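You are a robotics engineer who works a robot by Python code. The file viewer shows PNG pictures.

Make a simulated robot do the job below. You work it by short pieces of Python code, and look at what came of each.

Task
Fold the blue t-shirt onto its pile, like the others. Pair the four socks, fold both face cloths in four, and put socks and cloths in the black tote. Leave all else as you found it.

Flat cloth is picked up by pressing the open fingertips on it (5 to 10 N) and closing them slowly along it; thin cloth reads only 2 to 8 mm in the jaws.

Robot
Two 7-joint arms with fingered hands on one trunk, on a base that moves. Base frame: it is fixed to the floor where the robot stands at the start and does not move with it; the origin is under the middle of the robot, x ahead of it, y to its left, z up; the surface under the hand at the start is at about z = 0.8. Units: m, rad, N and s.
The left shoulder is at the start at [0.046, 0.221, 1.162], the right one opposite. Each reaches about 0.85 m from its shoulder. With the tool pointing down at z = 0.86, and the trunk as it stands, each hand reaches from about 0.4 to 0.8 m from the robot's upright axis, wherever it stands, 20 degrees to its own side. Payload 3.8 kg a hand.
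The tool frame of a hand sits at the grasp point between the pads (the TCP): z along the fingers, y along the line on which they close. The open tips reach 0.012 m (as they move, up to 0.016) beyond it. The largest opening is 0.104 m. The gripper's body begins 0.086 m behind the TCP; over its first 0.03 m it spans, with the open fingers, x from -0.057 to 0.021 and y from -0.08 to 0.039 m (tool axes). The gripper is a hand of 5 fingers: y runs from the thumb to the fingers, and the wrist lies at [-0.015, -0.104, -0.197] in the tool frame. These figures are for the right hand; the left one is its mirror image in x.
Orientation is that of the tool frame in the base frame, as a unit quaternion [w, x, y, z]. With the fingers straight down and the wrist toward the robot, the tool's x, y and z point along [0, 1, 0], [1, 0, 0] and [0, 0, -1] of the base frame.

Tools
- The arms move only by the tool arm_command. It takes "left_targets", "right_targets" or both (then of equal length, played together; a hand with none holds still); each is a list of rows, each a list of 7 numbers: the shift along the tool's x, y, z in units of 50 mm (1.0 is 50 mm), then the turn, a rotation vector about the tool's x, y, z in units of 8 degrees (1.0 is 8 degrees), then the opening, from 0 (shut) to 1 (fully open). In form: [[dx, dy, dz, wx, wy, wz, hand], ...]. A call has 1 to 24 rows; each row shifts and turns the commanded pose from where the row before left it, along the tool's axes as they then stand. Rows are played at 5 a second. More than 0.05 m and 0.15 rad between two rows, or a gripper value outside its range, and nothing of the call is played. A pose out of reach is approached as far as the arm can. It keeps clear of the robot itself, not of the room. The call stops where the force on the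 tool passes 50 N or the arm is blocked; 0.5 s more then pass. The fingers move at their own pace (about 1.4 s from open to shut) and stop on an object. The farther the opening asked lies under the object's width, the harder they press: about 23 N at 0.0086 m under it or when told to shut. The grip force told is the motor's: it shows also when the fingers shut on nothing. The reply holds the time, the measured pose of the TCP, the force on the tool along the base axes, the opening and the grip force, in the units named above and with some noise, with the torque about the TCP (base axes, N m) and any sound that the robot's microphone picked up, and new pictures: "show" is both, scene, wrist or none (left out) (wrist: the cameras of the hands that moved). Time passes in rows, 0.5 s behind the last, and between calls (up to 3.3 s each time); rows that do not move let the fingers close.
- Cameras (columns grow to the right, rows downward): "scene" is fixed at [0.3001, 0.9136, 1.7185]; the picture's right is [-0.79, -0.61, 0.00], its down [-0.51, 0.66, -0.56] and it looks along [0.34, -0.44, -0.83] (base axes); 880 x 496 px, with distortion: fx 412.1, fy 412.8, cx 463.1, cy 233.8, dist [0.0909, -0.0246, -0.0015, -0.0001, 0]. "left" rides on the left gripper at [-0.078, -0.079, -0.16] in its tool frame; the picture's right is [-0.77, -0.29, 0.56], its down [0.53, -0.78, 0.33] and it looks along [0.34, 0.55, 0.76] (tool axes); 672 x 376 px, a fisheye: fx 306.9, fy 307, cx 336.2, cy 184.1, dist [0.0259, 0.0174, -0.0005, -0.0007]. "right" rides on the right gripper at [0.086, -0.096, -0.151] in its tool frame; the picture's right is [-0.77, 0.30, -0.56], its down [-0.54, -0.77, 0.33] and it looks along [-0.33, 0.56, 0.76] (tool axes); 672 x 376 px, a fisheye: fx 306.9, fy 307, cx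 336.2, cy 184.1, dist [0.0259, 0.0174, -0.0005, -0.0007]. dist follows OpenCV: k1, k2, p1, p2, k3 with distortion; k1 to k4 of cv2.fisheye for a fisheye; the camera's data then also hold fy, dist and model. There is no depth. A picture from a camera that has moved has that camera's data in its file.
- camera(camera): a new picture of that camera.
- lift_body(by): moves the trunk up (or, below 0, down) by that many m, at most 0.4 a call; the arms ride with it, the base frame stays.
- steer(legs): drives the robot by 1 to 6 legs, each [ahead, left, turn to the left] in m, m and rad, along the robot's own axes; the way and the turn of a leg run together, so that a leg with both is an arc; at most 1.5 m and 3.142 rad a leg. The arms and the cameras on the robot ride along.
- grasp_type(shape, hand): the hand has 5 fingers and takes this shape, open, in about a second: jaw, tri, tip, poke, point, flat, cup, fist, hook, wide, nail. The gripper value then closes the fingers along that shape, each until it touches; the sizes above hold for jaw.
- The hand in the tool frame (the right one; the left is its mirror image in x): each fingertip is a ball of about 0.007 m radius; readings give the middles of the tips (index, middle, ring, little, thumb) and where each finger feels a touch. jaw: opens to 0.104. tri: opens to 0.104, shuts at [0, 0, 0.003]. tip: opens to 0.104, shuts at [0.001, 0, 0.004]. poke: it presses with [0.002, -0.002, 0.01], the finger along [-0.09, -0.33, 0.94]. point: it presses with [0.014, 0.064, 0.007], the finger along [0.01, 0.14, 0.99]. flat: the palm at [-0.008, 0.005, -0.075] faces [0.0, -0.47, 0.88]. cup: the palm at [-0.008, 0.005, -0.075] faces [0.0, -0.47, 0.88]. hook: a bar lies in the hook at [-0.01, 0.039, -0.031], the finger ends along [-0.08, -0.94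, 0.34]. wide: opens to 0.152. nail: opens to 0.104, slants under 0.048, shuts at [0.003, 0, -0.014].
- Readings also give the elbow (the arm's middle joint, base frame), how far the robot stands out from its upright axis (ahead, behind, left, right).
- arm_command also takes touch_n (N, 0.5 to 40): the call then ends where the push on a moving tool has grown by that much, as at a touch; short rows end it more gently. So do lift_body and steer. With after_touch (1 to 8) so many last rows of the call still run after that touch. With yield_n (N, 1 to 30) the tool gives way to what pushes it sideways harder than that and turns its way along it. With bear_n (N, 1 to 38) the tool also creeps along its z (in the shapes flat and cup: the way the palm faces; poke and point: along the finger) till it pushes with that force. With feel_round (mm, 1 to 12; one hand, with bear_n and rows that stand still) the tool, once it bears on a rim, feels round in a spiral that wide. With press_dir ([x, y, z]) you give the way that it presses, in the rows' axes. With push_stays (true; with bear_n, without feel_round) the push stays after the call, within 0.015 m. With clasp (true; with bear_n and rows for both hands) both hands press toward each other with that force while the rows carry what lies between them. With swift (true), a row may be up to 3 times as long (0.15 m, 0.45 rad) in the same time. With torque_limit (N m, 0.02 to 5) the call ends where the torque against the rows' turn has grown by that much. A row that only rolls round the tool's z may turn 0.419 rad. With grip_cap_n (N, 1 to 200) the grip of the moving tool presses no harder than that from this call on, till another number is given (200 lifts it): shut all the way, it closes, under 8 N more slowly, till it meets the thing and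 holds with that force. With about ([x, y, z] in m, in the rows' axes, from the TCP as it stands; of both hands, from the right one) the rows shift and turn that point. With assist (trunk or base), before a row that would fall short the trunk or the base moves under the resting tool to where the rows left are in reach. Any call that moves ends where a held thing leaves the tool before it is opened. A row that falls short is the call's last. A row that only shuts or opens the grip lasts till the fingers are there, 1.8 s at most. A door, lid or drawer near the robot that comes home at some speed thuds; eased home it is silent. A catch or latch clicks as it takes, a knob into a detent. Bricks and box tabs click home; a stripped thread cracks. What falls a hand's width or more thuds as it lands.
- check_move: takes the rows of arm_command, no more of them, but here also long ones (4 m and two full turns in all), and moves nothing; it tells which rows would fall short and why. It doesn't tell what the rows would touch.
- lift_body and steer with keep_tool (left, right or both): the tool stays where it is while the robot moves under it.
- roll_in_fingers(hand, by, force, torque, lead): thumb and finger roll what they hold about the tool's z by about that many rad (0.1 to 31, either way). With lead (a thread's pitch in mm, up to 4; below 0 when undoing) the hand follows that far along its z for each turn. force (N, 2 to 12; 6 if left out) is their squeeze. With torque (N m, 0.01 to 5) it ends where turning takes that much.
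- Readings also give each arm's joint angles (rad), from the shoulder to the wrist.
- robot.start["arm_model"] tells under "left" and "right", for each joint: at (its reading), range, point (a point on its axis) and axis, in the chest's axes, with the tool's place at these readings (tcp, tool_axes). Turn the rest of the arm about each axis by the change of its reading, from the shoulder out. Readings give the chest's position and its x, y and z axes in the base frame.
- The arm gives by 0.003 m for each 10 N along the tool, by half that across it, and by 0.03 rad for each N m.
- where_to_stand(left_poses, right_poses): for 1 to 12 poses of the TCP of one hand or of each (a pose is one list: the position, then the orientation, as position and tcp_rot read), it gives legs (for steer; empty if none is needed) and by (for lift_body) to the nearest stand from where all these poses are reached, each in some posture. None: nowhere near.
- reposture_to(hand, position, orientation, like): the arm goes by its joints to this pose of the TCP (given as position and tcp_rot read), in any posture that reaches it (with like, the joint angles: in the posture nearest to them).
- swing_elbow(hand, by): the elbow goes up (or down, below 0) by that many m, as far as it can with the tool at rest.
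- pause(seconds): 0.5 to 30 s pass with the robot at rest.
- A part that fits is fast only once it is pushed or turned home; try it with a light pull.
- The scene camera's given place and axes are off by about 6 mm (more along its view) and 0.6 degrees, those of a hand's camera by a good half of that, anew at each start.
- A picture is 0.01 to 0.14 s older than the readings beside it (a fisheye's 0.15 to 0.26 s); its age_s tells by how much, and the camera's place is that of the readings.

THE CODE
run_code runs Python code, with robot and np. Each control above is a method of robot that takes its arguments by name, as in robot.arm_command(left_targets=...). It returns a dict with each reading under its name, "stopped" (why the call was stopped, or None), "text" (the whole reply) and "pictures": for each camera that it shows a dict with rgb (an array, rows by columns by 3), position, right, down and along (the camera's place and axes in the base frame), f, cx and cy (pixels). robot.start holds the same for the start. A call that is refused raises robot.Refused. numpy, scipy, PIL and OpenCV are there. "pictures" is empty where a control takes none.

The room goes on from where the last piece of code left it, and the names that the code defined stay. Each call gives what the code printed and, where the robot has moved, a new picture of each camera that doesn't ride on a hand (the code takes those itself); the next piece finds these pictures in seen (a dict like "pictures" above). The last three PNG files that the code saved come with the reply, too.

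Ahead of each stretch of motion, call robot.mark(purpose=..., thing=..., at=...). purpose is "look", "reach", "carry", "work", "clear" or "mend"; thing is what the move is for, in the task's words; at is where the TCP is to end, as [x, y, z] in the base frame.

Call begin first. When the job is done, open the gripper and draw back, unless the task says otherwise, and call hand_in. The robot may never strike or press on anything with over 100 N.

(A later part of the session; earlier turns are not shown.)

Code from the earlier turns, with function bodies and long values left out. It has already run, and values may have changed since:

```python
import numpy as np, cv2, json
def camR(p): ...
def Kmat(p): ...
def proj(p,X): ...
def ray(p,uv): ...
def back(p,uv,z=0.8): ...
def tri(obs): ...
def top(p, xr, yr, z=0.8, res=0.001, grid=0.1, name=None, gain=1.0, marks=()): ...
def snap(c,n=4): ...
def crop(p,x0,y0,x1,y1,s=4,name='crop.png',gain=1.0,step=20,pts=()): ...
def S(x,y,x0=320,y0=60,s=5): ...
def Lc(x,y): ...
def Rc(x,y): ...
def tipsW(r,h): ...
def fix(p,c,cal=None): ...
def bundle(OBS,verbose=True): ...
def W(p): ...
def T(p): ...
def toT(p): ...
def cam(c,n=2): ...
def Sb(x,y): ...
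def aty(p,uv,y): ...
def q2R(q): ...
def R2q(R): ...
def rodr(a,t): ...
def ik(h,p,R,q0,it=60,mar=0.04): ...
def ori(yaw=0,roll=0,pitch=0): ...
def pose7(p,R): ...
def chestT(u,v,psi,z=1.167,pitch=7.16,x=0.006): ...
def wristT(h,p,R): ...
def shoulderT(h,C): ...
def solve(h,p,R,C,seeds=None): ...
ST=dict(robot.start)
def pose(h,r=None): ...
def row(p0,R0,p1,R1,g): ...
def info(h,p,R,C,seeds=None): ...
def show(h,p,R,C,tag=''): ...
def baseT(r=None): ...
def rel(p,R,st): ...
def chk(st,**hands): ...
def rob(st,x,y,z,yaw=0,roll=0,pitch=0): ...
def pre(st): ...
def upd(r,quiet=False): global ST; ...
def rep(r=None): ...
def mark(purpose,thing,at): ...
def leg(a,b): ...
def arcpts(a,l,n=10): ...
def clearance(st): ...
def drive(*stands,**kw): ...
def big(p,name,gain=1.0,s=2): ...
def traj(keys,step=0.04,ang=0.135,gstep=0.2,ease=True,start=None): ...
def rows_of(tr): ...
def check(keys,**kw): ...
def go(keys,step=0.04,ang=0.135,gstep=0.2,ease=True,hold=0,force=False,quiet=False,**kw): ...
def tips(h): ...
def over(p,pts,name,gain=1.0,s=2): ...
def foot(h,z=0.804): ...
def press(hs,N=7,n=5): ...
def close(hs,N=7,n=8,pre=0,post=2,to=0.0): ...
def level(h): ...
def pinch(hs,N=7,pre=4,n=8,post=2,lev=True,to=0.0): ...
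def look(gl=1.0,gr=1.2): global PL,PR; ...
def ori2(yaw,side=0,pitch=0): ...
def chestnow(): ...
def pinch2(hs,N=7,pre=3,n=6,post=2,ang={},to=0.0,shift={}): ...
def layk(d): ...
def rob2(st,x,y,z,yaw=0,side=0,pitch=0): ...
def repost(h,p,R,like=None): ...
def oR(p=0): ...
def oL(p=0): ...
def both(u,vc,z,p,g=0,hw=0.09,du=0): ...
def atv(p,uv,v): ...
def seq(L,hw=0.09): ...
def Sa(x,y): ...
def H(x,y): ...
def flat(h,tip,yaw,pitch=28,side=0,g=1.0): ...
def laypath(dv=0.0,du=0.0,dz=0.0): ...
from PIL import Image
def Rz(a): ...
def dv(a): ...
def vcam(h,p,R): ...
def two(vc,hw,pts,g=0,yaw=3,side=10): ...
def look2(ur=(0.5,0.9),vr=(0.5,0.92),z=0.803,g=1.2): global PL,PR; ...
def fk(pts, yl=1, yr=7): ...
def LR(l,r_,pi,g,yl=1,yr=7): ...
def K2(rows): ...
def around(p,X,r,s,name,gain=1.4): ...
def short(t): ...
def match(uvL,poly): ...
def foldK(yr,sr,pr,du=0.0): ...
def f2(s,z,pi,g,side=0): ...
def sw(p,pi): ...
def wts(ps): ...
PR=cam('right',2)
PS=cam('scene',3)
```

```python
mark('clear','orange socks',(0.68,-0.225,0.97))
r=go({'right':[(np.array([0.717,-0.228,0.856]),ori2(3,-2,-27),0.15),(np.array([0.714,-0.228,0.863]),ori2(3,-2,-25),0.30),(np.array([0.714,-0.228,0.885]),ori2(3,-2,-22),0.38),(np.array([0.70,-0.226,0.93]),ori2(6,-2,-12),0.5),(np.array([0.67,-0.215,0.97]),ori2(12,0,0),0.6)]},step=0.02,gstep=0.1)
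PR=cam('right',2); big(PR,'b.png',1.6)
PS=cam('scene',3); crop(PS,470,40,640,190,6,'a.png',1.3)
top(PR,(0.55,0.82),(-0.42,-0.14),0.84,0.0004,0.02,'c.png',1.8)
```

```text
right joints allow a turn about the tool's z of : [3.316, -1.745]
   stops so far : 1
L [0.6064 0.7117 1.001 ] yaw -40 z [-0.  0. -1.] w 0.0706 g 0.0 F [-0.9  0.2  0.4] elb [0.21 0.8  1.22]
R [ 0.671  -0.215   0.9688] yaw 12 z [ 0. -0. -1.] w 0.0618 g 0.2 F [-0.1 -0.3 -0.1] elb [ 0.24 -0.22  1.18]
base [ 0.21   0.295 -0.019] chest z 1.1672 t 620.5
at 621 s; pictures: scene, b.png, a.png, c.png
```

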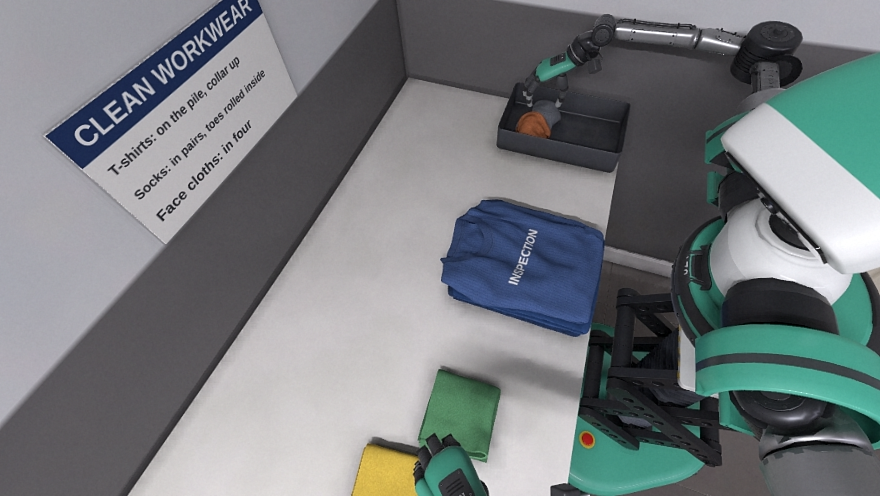

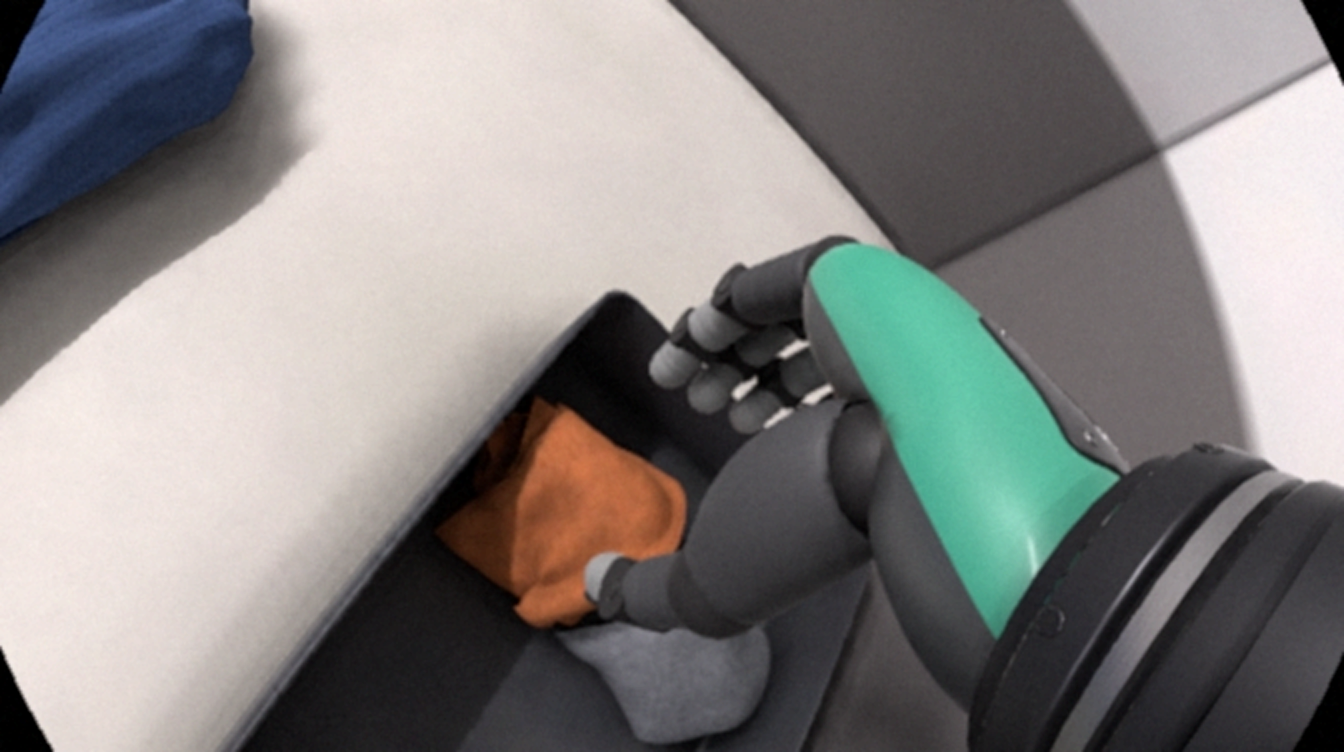

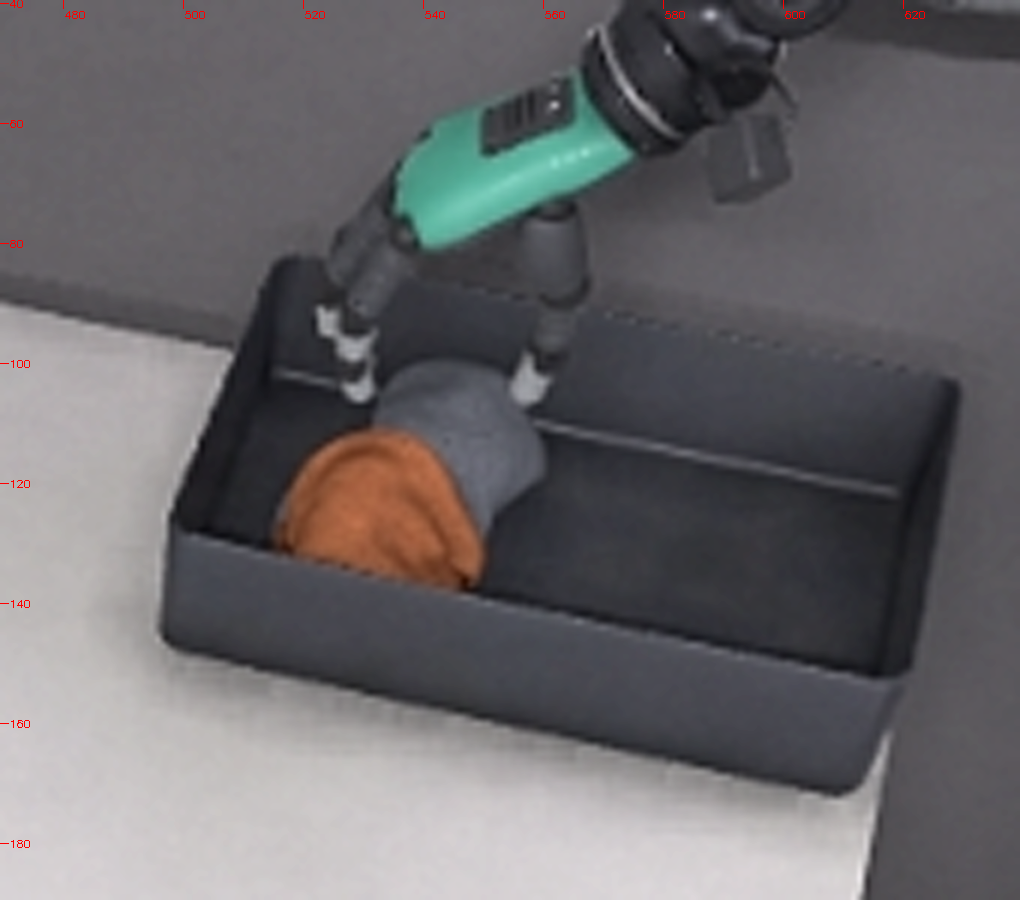

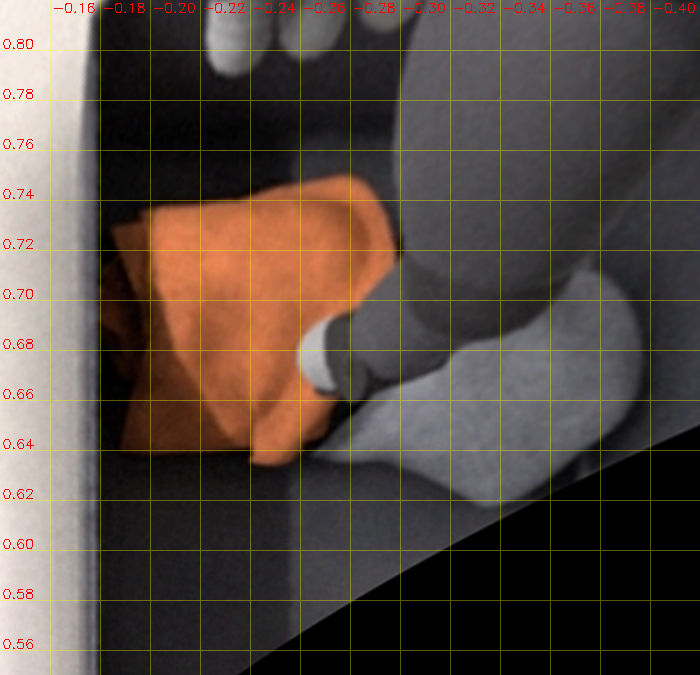

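```python
PL=cam('left',3); PS=cam('scene',3)
top(PS,(0.5,0.88),(0.45,0.92),0.82,0.0005,0.02,'a.png',1.1)
top(PL,(0.5,0.88),(0.45,0.92),0.82,0.0005,0.02,'b.png',1.2)
A=np.array
def vcheck(keys,dv_):
    return check({'right':[(A(p)-A([0,dv_,0]),R,g) for p,R,g in keys]})
for v0 in (0.46,0.49,0.52):
    d=v0-0.295
    print(v0,'green',vcheck([((0.65,0.2,0.99),ori2(50,0,8),0.5),((0.655,0.535,0.92),ori2(90,0,14),0.5),((0.655,0.54,0.82),ori2(90,0,14),0.5),((0.655,0.55,1.02),ori2(80,0,20),0.),((0.68,0.15,1.03),ori2(0,0,20),0.),((0.53,-0.35,1.0),ori2(-90,0,25),0.),((0.53,-0.35,0.92),ori2(-90,0,25),0.),((0.53,-0.27,0.83),ori2(-90,0,10),0.)],d))
    print(v0,'yellow',vcheck([((0.65,0.2,0.99),ori2(50,0,8),0.5),((0.735,0.70,0.92),ori2(92,0,14),0.5),((0.735,0.72,0.82),ori2(92,0,14),0.5),((0.72,0.70,1.02),ori2(80,0,20),0.),((0.68,0.15,1.03),ori2(0,0,20),0.),((0.53,-0.35,1.0),ori2(-90,0,25),0.),((0.53,-0.35,0.95),ori2(-90,0,25),0.),((0.53,-0.27,0.86),ori2(-90,0,10),0.)],d))
```

```text
0.46 green (56, 'every row is in reach')
0.46 yellow (62, 'every row is in reach')
0.49 green (55, 'every row is in reach')
0.49 yellow (61, 'every row is in reach')
0.52 green (54, 'every row is in reach')
0.52 yellow (61, 'every row is in reach')
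at 621 s; pictures: scene, a.png, b.png
```

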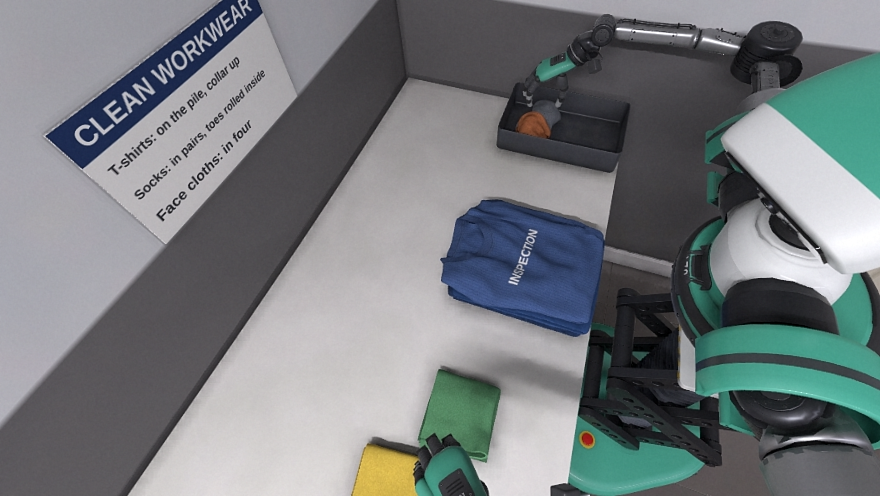

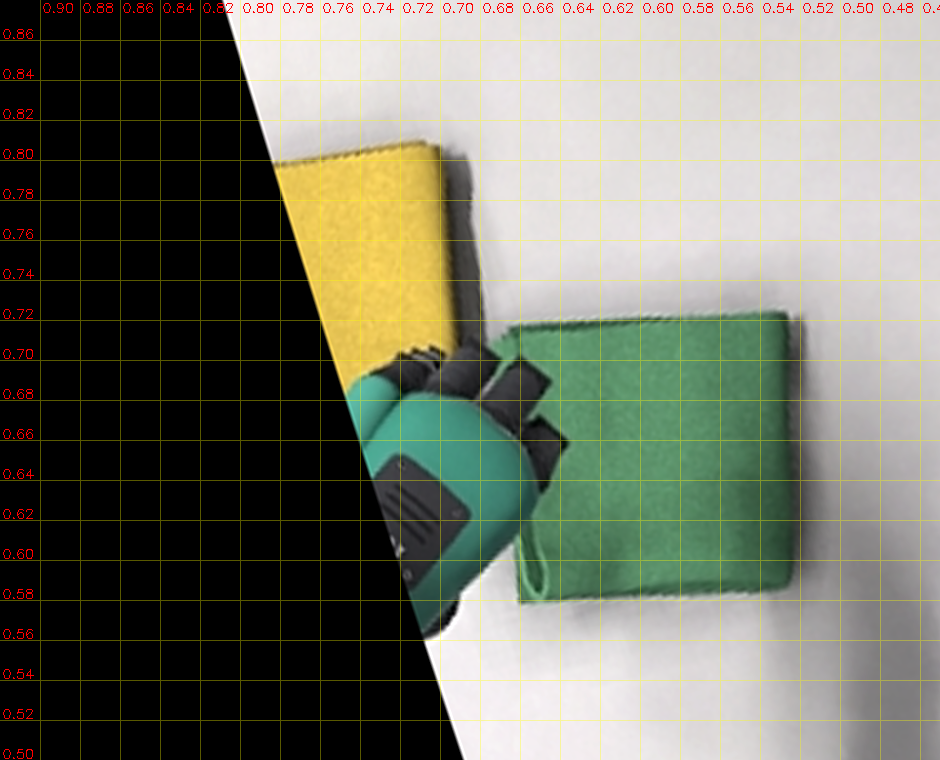

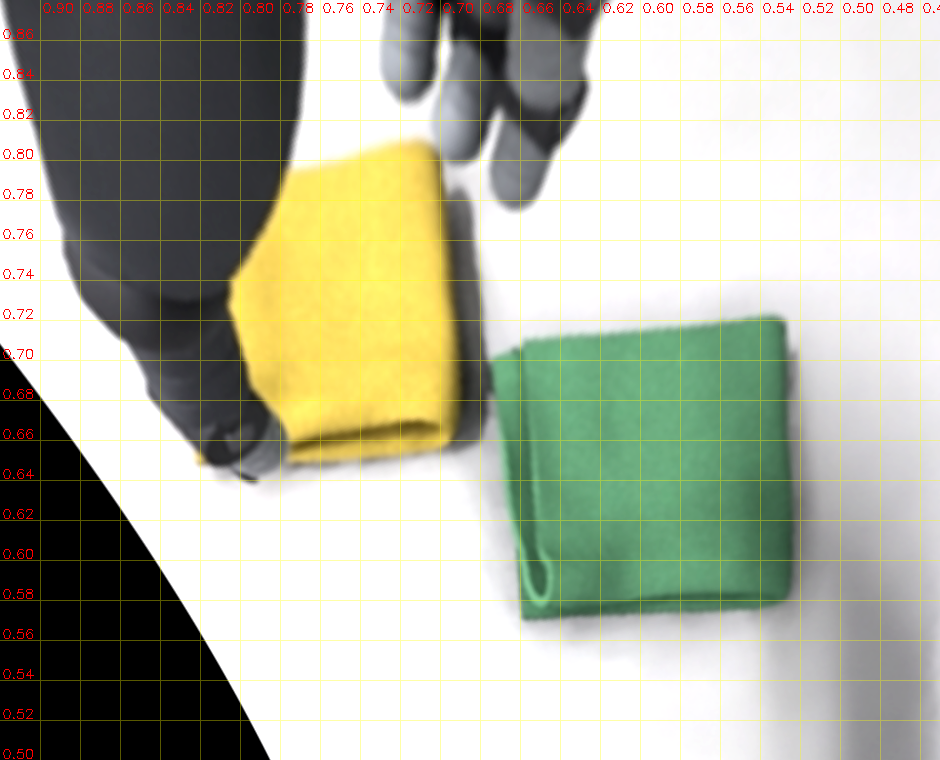

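```python
mark('reach','green face cloth',(0.648,0.533,0.88))
drive((0.21,0.47,0.0))
r=go({'right':[(A([0.665,0.18,0.975]),ori2(48,0,6),0.55),(A([0.652,0.45,0.95]),ori2(84,0,12),0.48),(A([0.648,0.531,0.885]),ori2(91,0,14),0.45)]},step=0.045)
print(tips('right'))
PR=cam('right',2); big(PR,'b.png',1.2)
PS=cam('scene',3); 
top(PR,(0.5,0.82),(0.45,0.78),0.82,0.0005,0.02,'c.png',1.1)
```

```text
stops so far : 1
L [0.6067 0.8835 1.0013] yaw -40 z [-0.  0. -1.] w 0.0706 g 0.1 F [-0.9  0.1  0.2] elb [0.21 0.97 1.22]
R [ 0.6708 -0.043   0.9684] yaw 12 z [-0.  0. -1.] w 0.0621 g 0.1 F [-0.1 -0.3 -0.2] elb [ 0.24 -0.05  1.18]
base [0.207 0.466 0.095] chest z 1.1676 t 622.7
   right joints allow a turn about the tool's z of : [3.142, -2.618]
   stops so far : 1
L [0.6067 0.8839 1.0011] yaw -40 z [-0.  0. -1.] w 0.0706 g 0.1 F [-0.9  0.5  0.5] elb [0.21 0.97 1.22]
R [0.6483 0.5314 0.8842] yaw 91 z [-0.    0.24 -0.97] w 0.0466 g 0.0 F [ 0.2 -0.9  0.2] elb [0.49 0.11 1.05]
base [0.207 0.466 0.095] chest z 1.168 t 626.2
[[0.64182551 0.56228854 0.88839619]
 [0.65871708 0.56301065 0.8881074 ]
 [0.67532744 0.56235655 0.89005624]
 [0.69014383 0.56103073 0.90430429]
 [0.6479713  0.50266086 0.87366123]]
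at 626 s; pictures: scene, b.png, c.png
```

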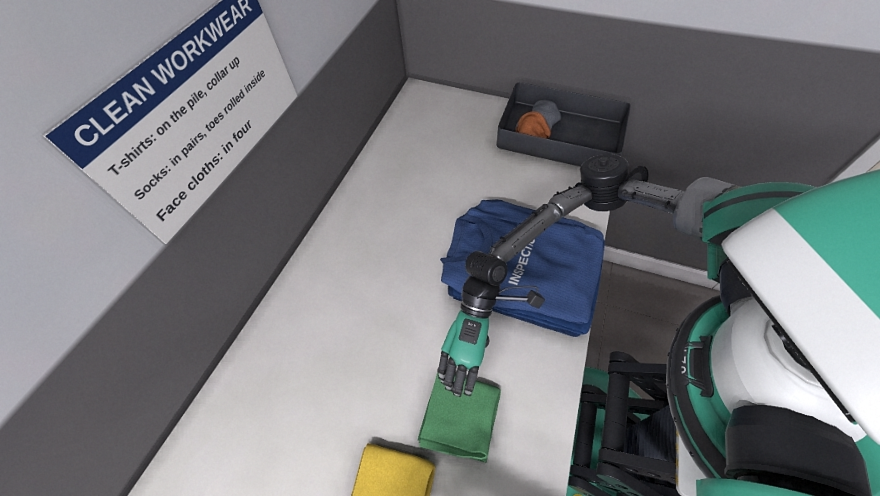

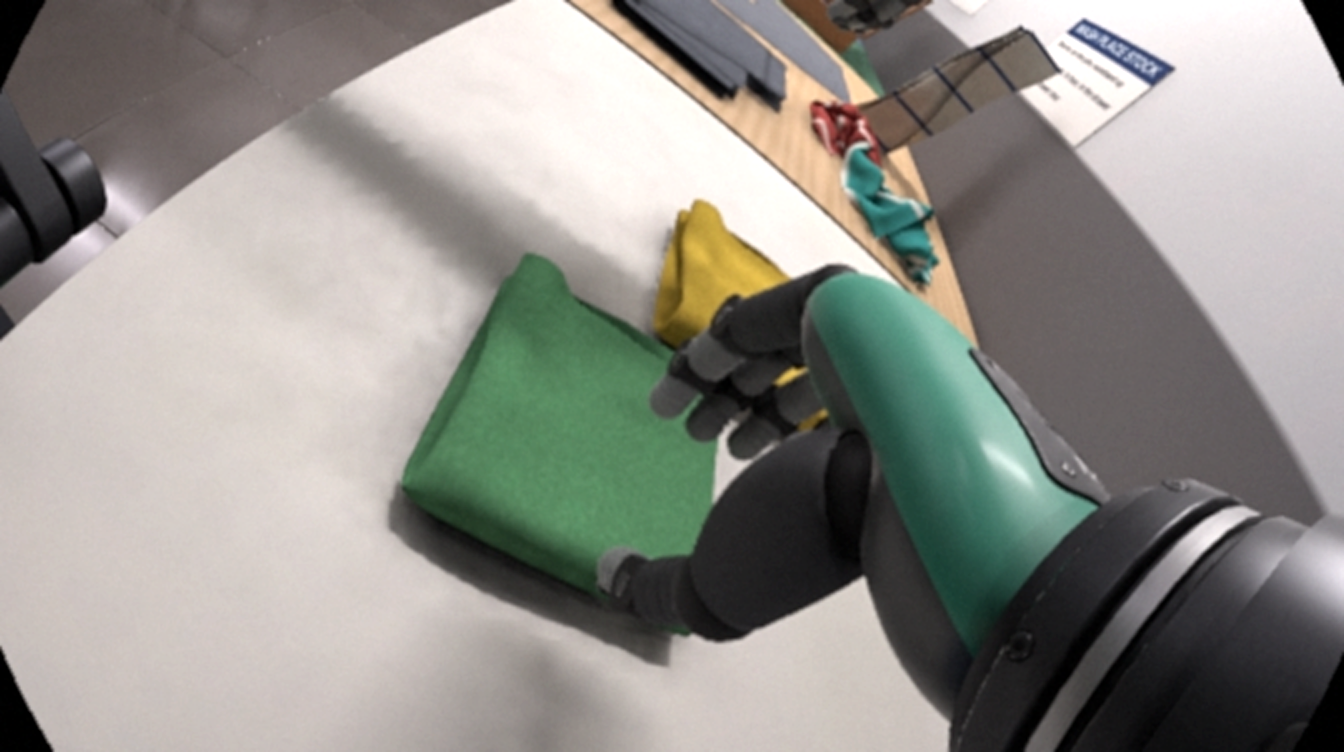

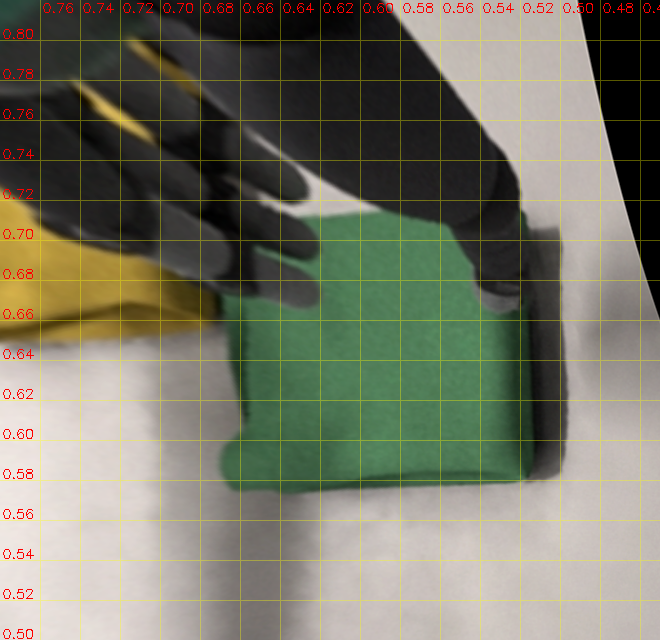

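```python
mark('reach','green face cloth',(0.645,0.553,0.82))
r=go({'right':[(A([0.646,0.532,0.85]),ori2(91,0,12),0.45),(A([0.645,0.533,0.824]),ori2(91,0,11),0.45)]},step=0.025,quiet=True)
r=pinch2(['right'],N=5,pre=3,n=7,post=3,shift={'right':[0,0.02,0]})
print(tips('right'), ST['right_touch'])
PR=cam('right',2); big(PR,'b.png',1.3)
PS=cam('scene',3); around(PS,A([0.65,0.58,0.82]),70,6,'a.png',1.1)
```

```text
left_mean force : [-0.82, 0.02, 0.52]
   right_mean force : [-0.31, -0.54, 5.89]
   right joints allow a turn about the tool's z of : [2.443, -2.443]
   stops so far : 1
L [0.6063 0.8837 1.0013] yaw -40 z [-0.  0. -1.] w 0.0706 g 0.1 F [-0.7  0.1  0.6] elb [0.21 0.97 1.22]
R [0.6452 0.5545 0.8227] yaw 91 z [ 0.    0.2  -0.98] w 0.0064 g 23.1 F [-0.1  0.   5.8] elb [0.49 0.14 1.03]
base [0.207 0.466 0.095] chest z 1.1675 t 630.5
[[0.63872235 0.56434286 0.82038044]
 [0.65674301 0.56379647 0.81948207]
 [0.6726477  0.55820012 0.82215449]
 [0.68805814 0.55864155 0.83685359]
 [0.64550067 0.54230185 0.8170777 ]] [None, [-0.011, 0.0407, -0.0562], None, None, None]
at 631 s; pictures: scene, b.png, a.png
```

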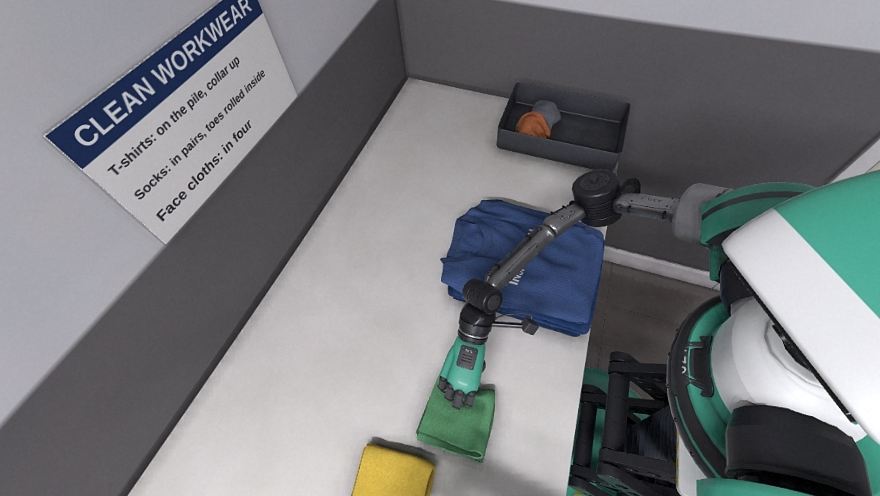

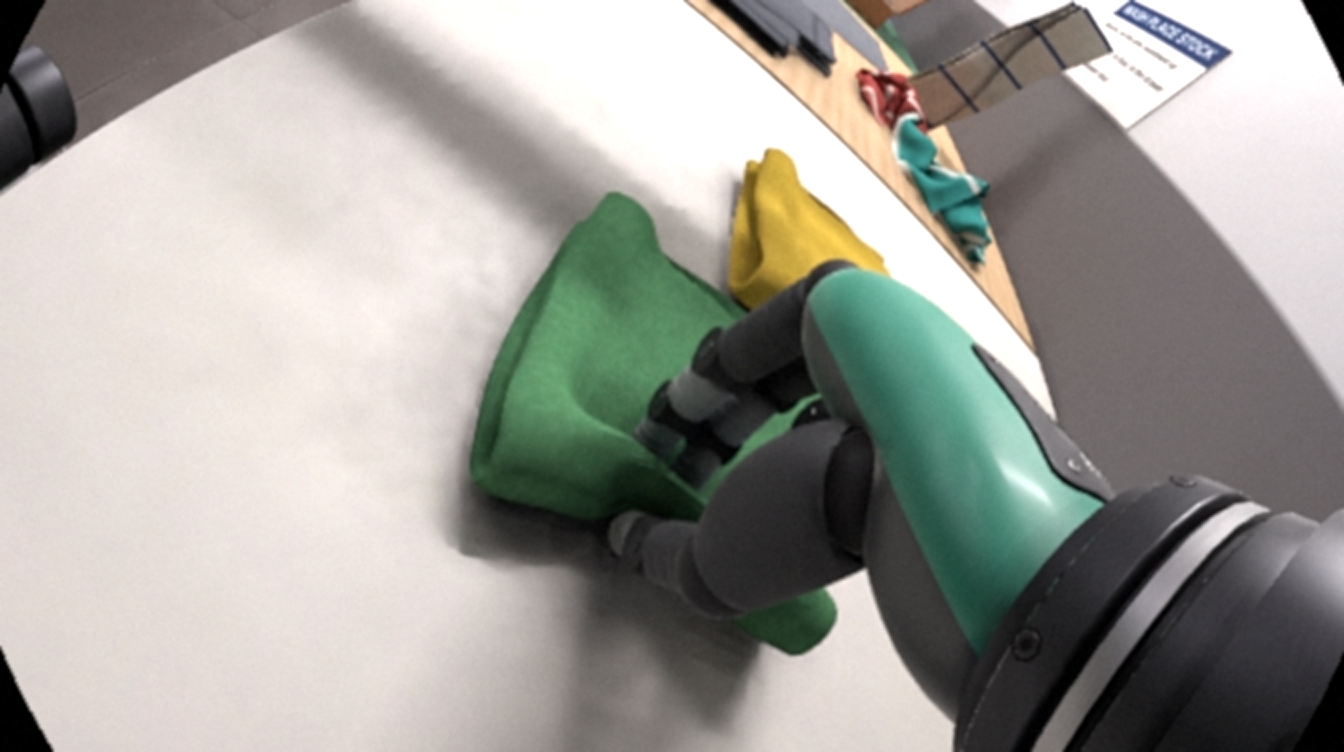

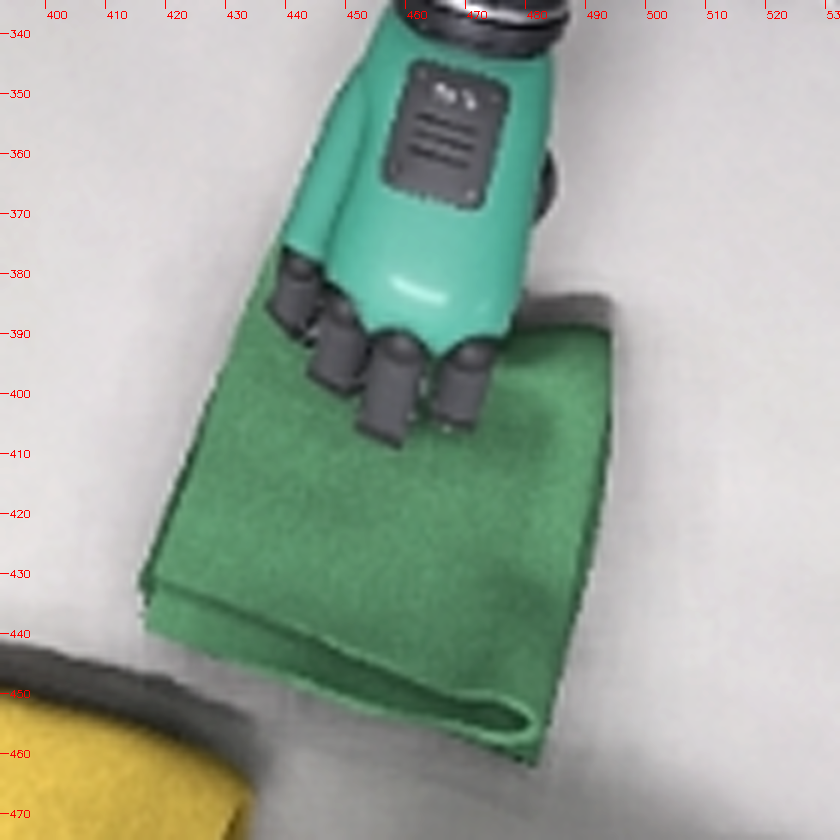

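```python
mark('carry','green face cloth',(0.65,0.53,0.99))
r=go({'right':[(A([0.645,0.556,0.86]),ori2(91,0,15),0.0),(A([0.647,0.555,0.93]),ori2(90,0,22),0.0),(A([0.65,0.53,0.99]),ori2(86,0,26),0.0)]},step=0.022)
PR=cam('right',2); big(PR,'b.png',1.3)
PS=cam('scene',3); around(PS,A([0.65,0.55,0.93]),80,6,'a.png',1.1)
PL=cam('left',2); big(PL,'c.png',1.1)
```

```text
right joints allow a turn about the tool's z of : [3.142, -2.618]
   stops so far : 1
L [0.6068 0.8838 1.001 ] yaw -40 z [-0.  0. -1.] w 0.0706 g 0.1 F [-0.6  0.5  0.5] elb [0.21 0.97 1.22]
R [0.6509 0.5301 0.9873] yaw 86 z [ 0.03  0.43 -0.9 ] w 0.0000 g 22.8 F [ 0.1 -0.7 -0.1] elb [0.47 0.08 1.06]
base [0.207 0.466 0.095] chest z 1.1676 t 632.9
at 634 s; pictures: scene, b.png, a.png, c.png
```

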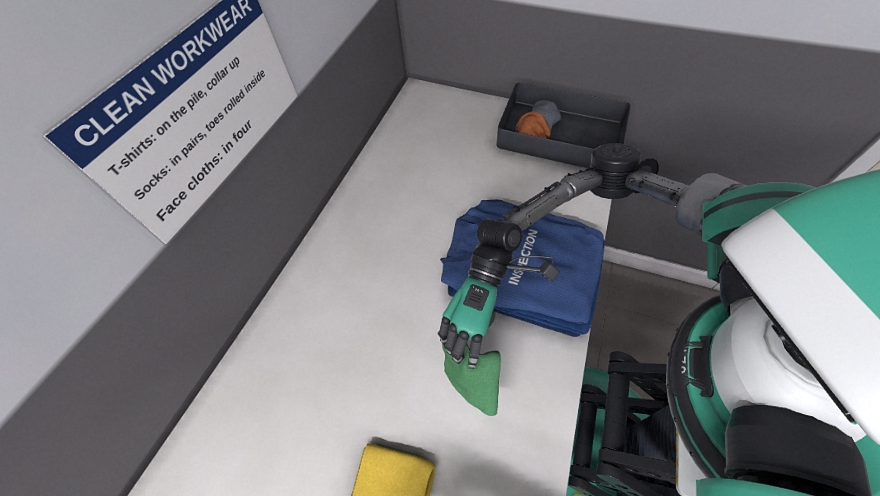

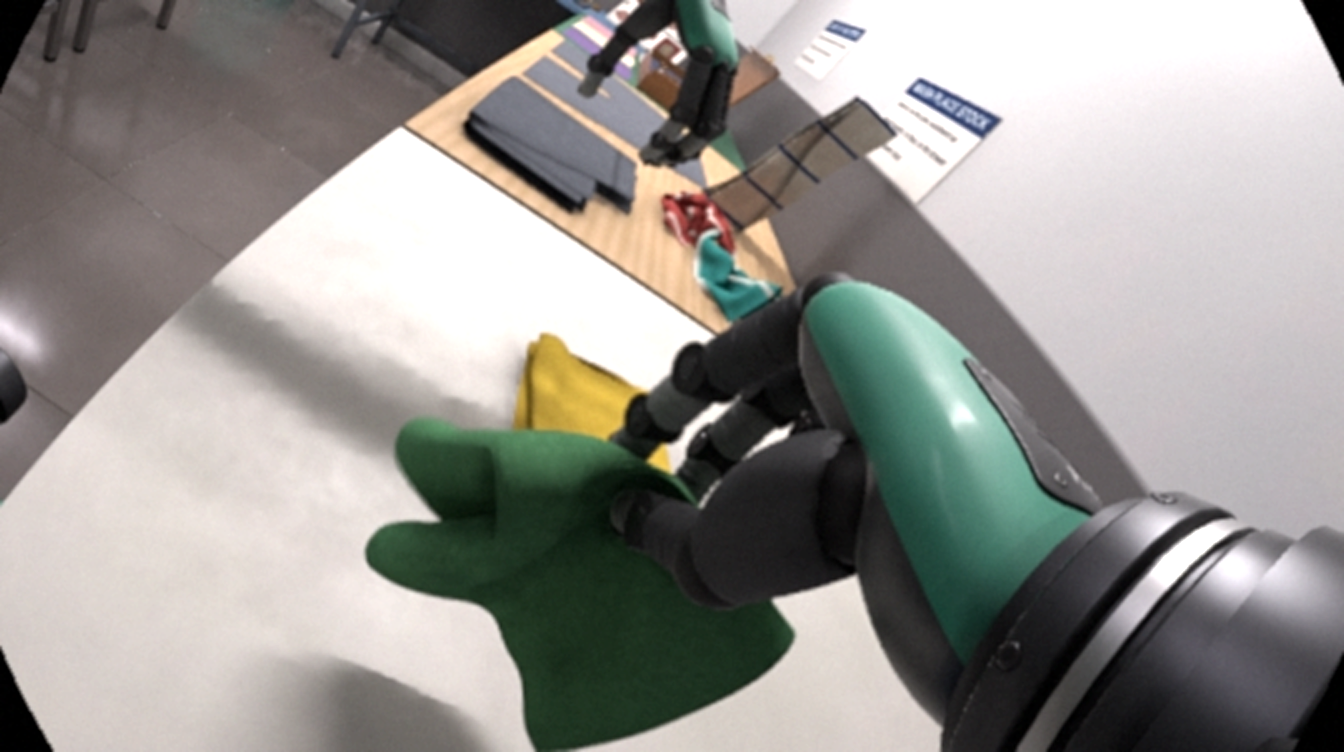

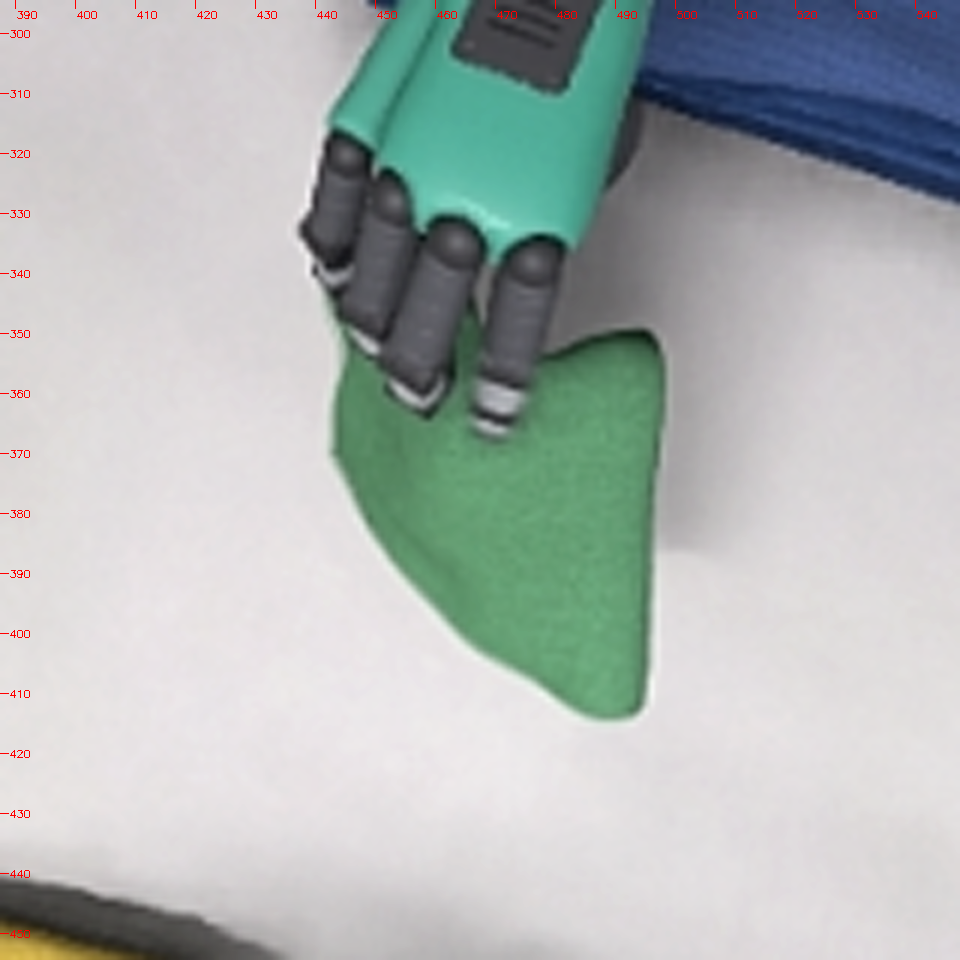

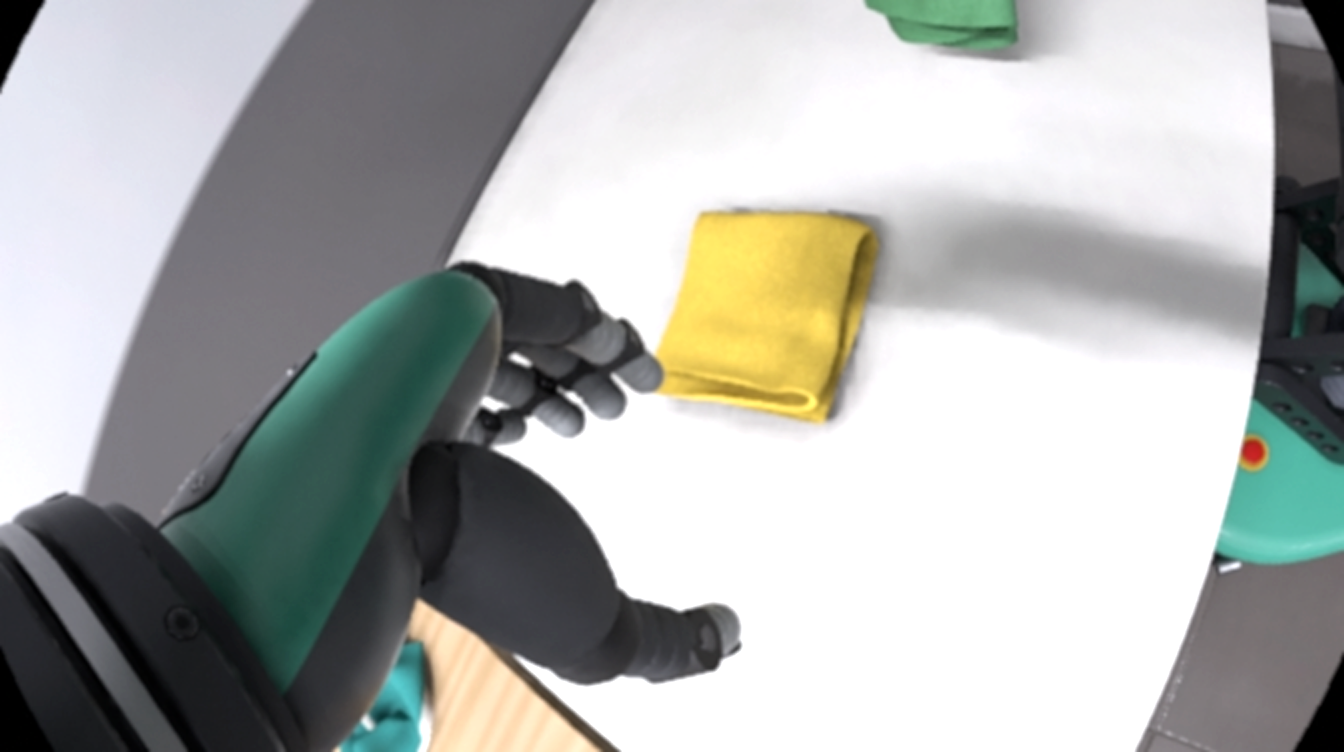

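```python
print(np.round(A(ST['right_fingertips']),4))
p,R=pose('right')
for n,uv in dict(lobe1=(200,220),lobe2=(183,275),cb=(270,375),cr=(397,317),notch=(248,270),sp=(248,222)).items():
    print(n,[np.round(back(PR,uv,z),3) for z in (0.86,0.88,0.90,0.94,0.98)])
print('scene')
for n,uv in dict(lobe=(490,413),spn=(497,351),far=(443,370),mid=(465,402)).items():
    print(n,[np.round(back(PS,uv,z),3) for z in (0.86,0.88,0.90,0.94,0.98)])
print('left')
for n,uv in dict(a=(508,21),b=(450,19),c=(433,2),d=(475,24)).items():
    print(n,[np.round(back(PL,uv,z),3) for z in (0.86,0.88,0.90,0.92)])
crop(PL,400,0,540,60,8,'c.png',1.1)
crop(PR,160,180,420,376,4,'b.png',2.0)
```

```text
[[ 0.0135  0.0057  0.0033]
 [-0.0128  0.0043  0.0049]
 [-0.0268  0.0003 -0.0009]
 [-0.0425  0.0028 -0.0129]
 [ 0.0033 -0.0109  0.0027]]
lobe1 [array([0.582, 0.612, 0.86 ]), array([0.58 , 0.594, 0.88 ]), array([0.578, 0.576, 0.9  ]), array([0.574, 0.54 , 0.94 ]), array([0.57 , 0.503, 0.98 ])]
lobe2 [array([0.586, 0.544, 0.86 ]), array([0.584, 0.531, 0.88 ]), array([0.582, 0.519, 0.9  ]), array([0.577, 0.494, 0.94 ]), array([0.572, 0.469, 0.98 ])]
cb [array([0.683, 0.482, 0.86 ]), array([0.673, 0.475, 0.88 ]), array([0.662, 0.468, 0.9  ]), array([0.642, 0.453, 0.94 ]), array([0.621, 0.438, 0.98 ])]
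cr [array([0.868, 0.602, 0.86 ]), array([0.843, 0.585, 0.88 ]), array([0.817, 0.567, 0.9  ]), array([0.765, 0.533, 0.94 ]), array([0.714, 0.498, 0.98 ])]
notch [array([0.645, 0.581, 0.86 ]), array([0.638, 0.566, 0.88 ]), array([0.631, 0.55 , 0.9  ]), array([0.616, 0.519, 0.94 ]), array([0.602, 0.488, 0.98 ])]
sp [array([0.632, 0.643, 0.86 ]), array([0.626, 0.623, 0.88 ]), array([0.62 , 0.602, 0.9  ]), array([0.608, 0.561, 0.94 ]), array([0.595, 0.519, 0.98 ])]
scene
lobe [array([0.594, 0.585, 0.86 ]), array([0.594, 0.589, 0.88 ]), array([0.594, 0.593, 0.9  ]), array([0.593, 0.601, 0.94 ]), array([0.593, 0.61 , 0.98 ])]
spn [array([0.612, 0.465, 0.86 ]), array([0.612, 0.472, 0.88 ]), array([0.611, 0.479, 0.9  ]), array([0.61 , 0.492, 0.94 ]), array([0.609, 0.506, 0.98 ])]
far [array([0.708, 0.537, 0.86 ]), array([0.705, 0.542, 0.88 ]), array([0.702, 0.547, 0.9  ]), array([0.697, 0.558, 0.94 ]), array([0.691, 0.568, 0.98 ])]
mid [array([0.646, 0.581, 0.86 ]), array([0.645, 0.585, 0.88 ]), array([0.643, 0.59 , 0.9  ]), array([0.64 , 0.598, 0.94 ]), array([0.638, 0.606, 0.98 ])]
left
a [array([0.588, 0.565, 0.86 ]), array([0.581, 0.586, 0.88 ]), array([0.575, 0.607, 0.9  ]), array([0.569, 0.627, 0.92 ])]
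b [array([0.669, 0.563, 0.86 ]), array([0.657, 0.584, 0.88 ]), array([0.645, 0.605, 0.9  ]), array([0.633, 0.625, 0.92 ])]
c [array([0.706, 0.525, 0.86 ]), array([0.692, 0.548, 0.88 ]), array([0.677, 0.571, 0.9  ]), array([0.663, 0.595, 0.92 ])]
d [array([0.631, 0.573, 0.86 ]), array([0.621, 0.593, 0.88 ]), array([0.612, 0.613, 0.9  ]), array([0.603, 0.633, 0.92 ])]
at 634 s; pictures: c.png, b.png
```

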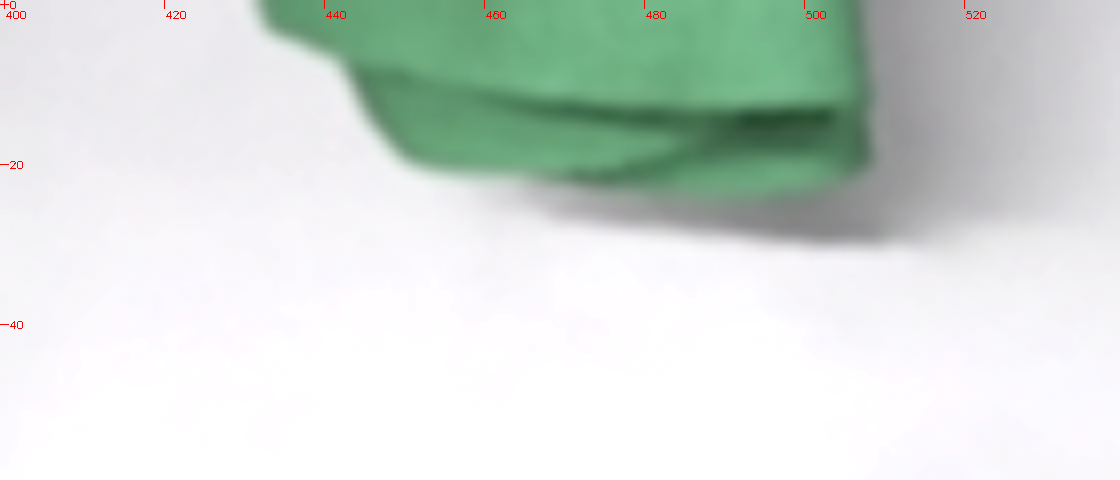

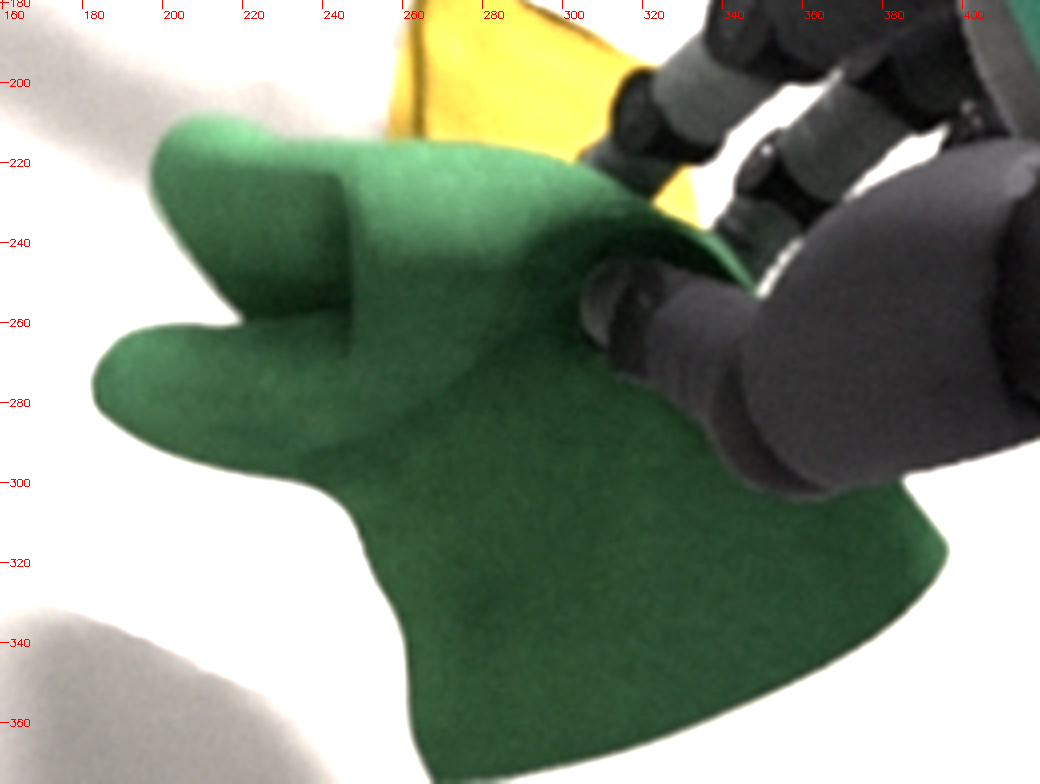

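```python
for v0 in (0.28,0.31,0.34):
    d=v0-0.466
    ks=[((0.56,0.10+d,1.02),ori2(88,0,22),0.),((0.525,-0.11,0.95),ori2(90,0,22),0.),((0.522,-0.18,0.925),ori2(90,0,18),0.),((0.522,-0.235,0.895),ori2(90,0,8),0.),((0.522,-0.27,0.85),ori2(90,0,-2),0.),((0.522,-0.315,0.83),ori2(90,0,-14),0.),((0.522,-0.30,0.93),ori2(90,0,-10),0.4)]
    print(v0,vcheck(ks,d))
top(PS,(0.38,0.85),(-0.48,-0.12),0.877,0.0005,0.02,'a.png',1.5)
```

```text
0.28 (24, 'every row is in reach')
0.31 (24, 'every row is in reach')
0.34 (25, 'every row is in reach')
at 636 s; pictures: scene, a.png
```

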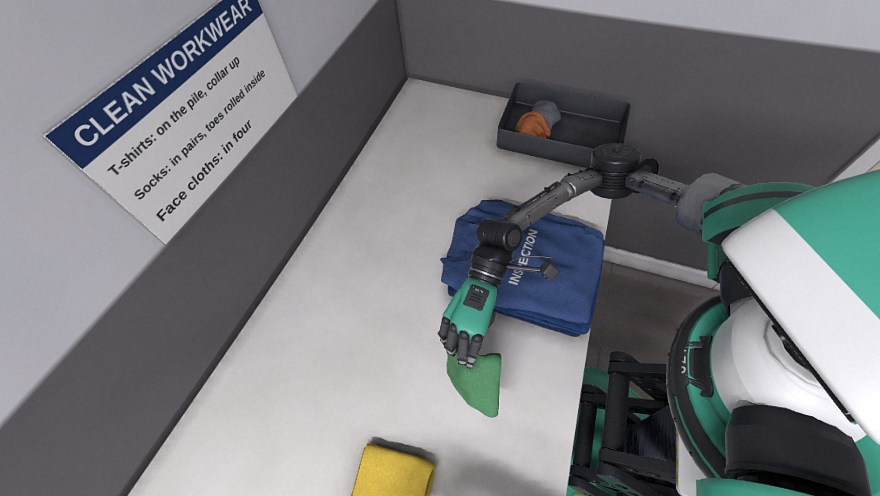

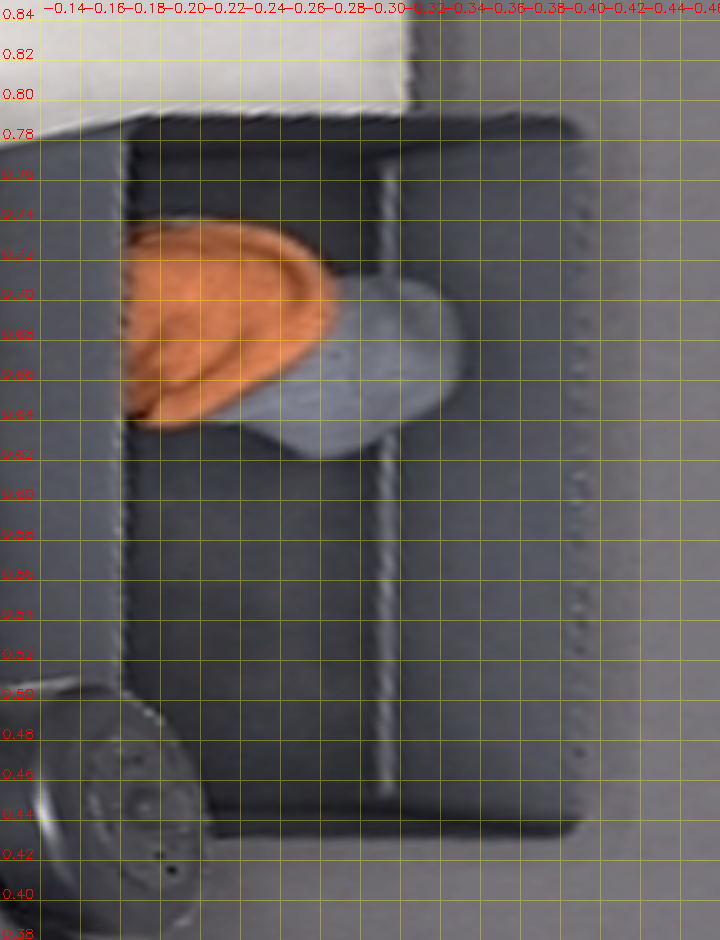

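```python
PR2=cam('right',1)
a=crop(PR,160,180,420,376,3,None,1.8); b=crop(PR2,160,180,420,376,3,None,1.8)
Image.fromarray(np.hstack([a,b])).save('b.png')
a=crop(PS,420,310,520,430,6,None,1.1); b=crop(seen['scene'] if 0 else cam('scene',1),420,310,520,430,6,None,1.1)
Image.fromarray(np.hstack([a,b])).save('a.png')
```

```text
at 636 s; pictures: b.png, a.png
```

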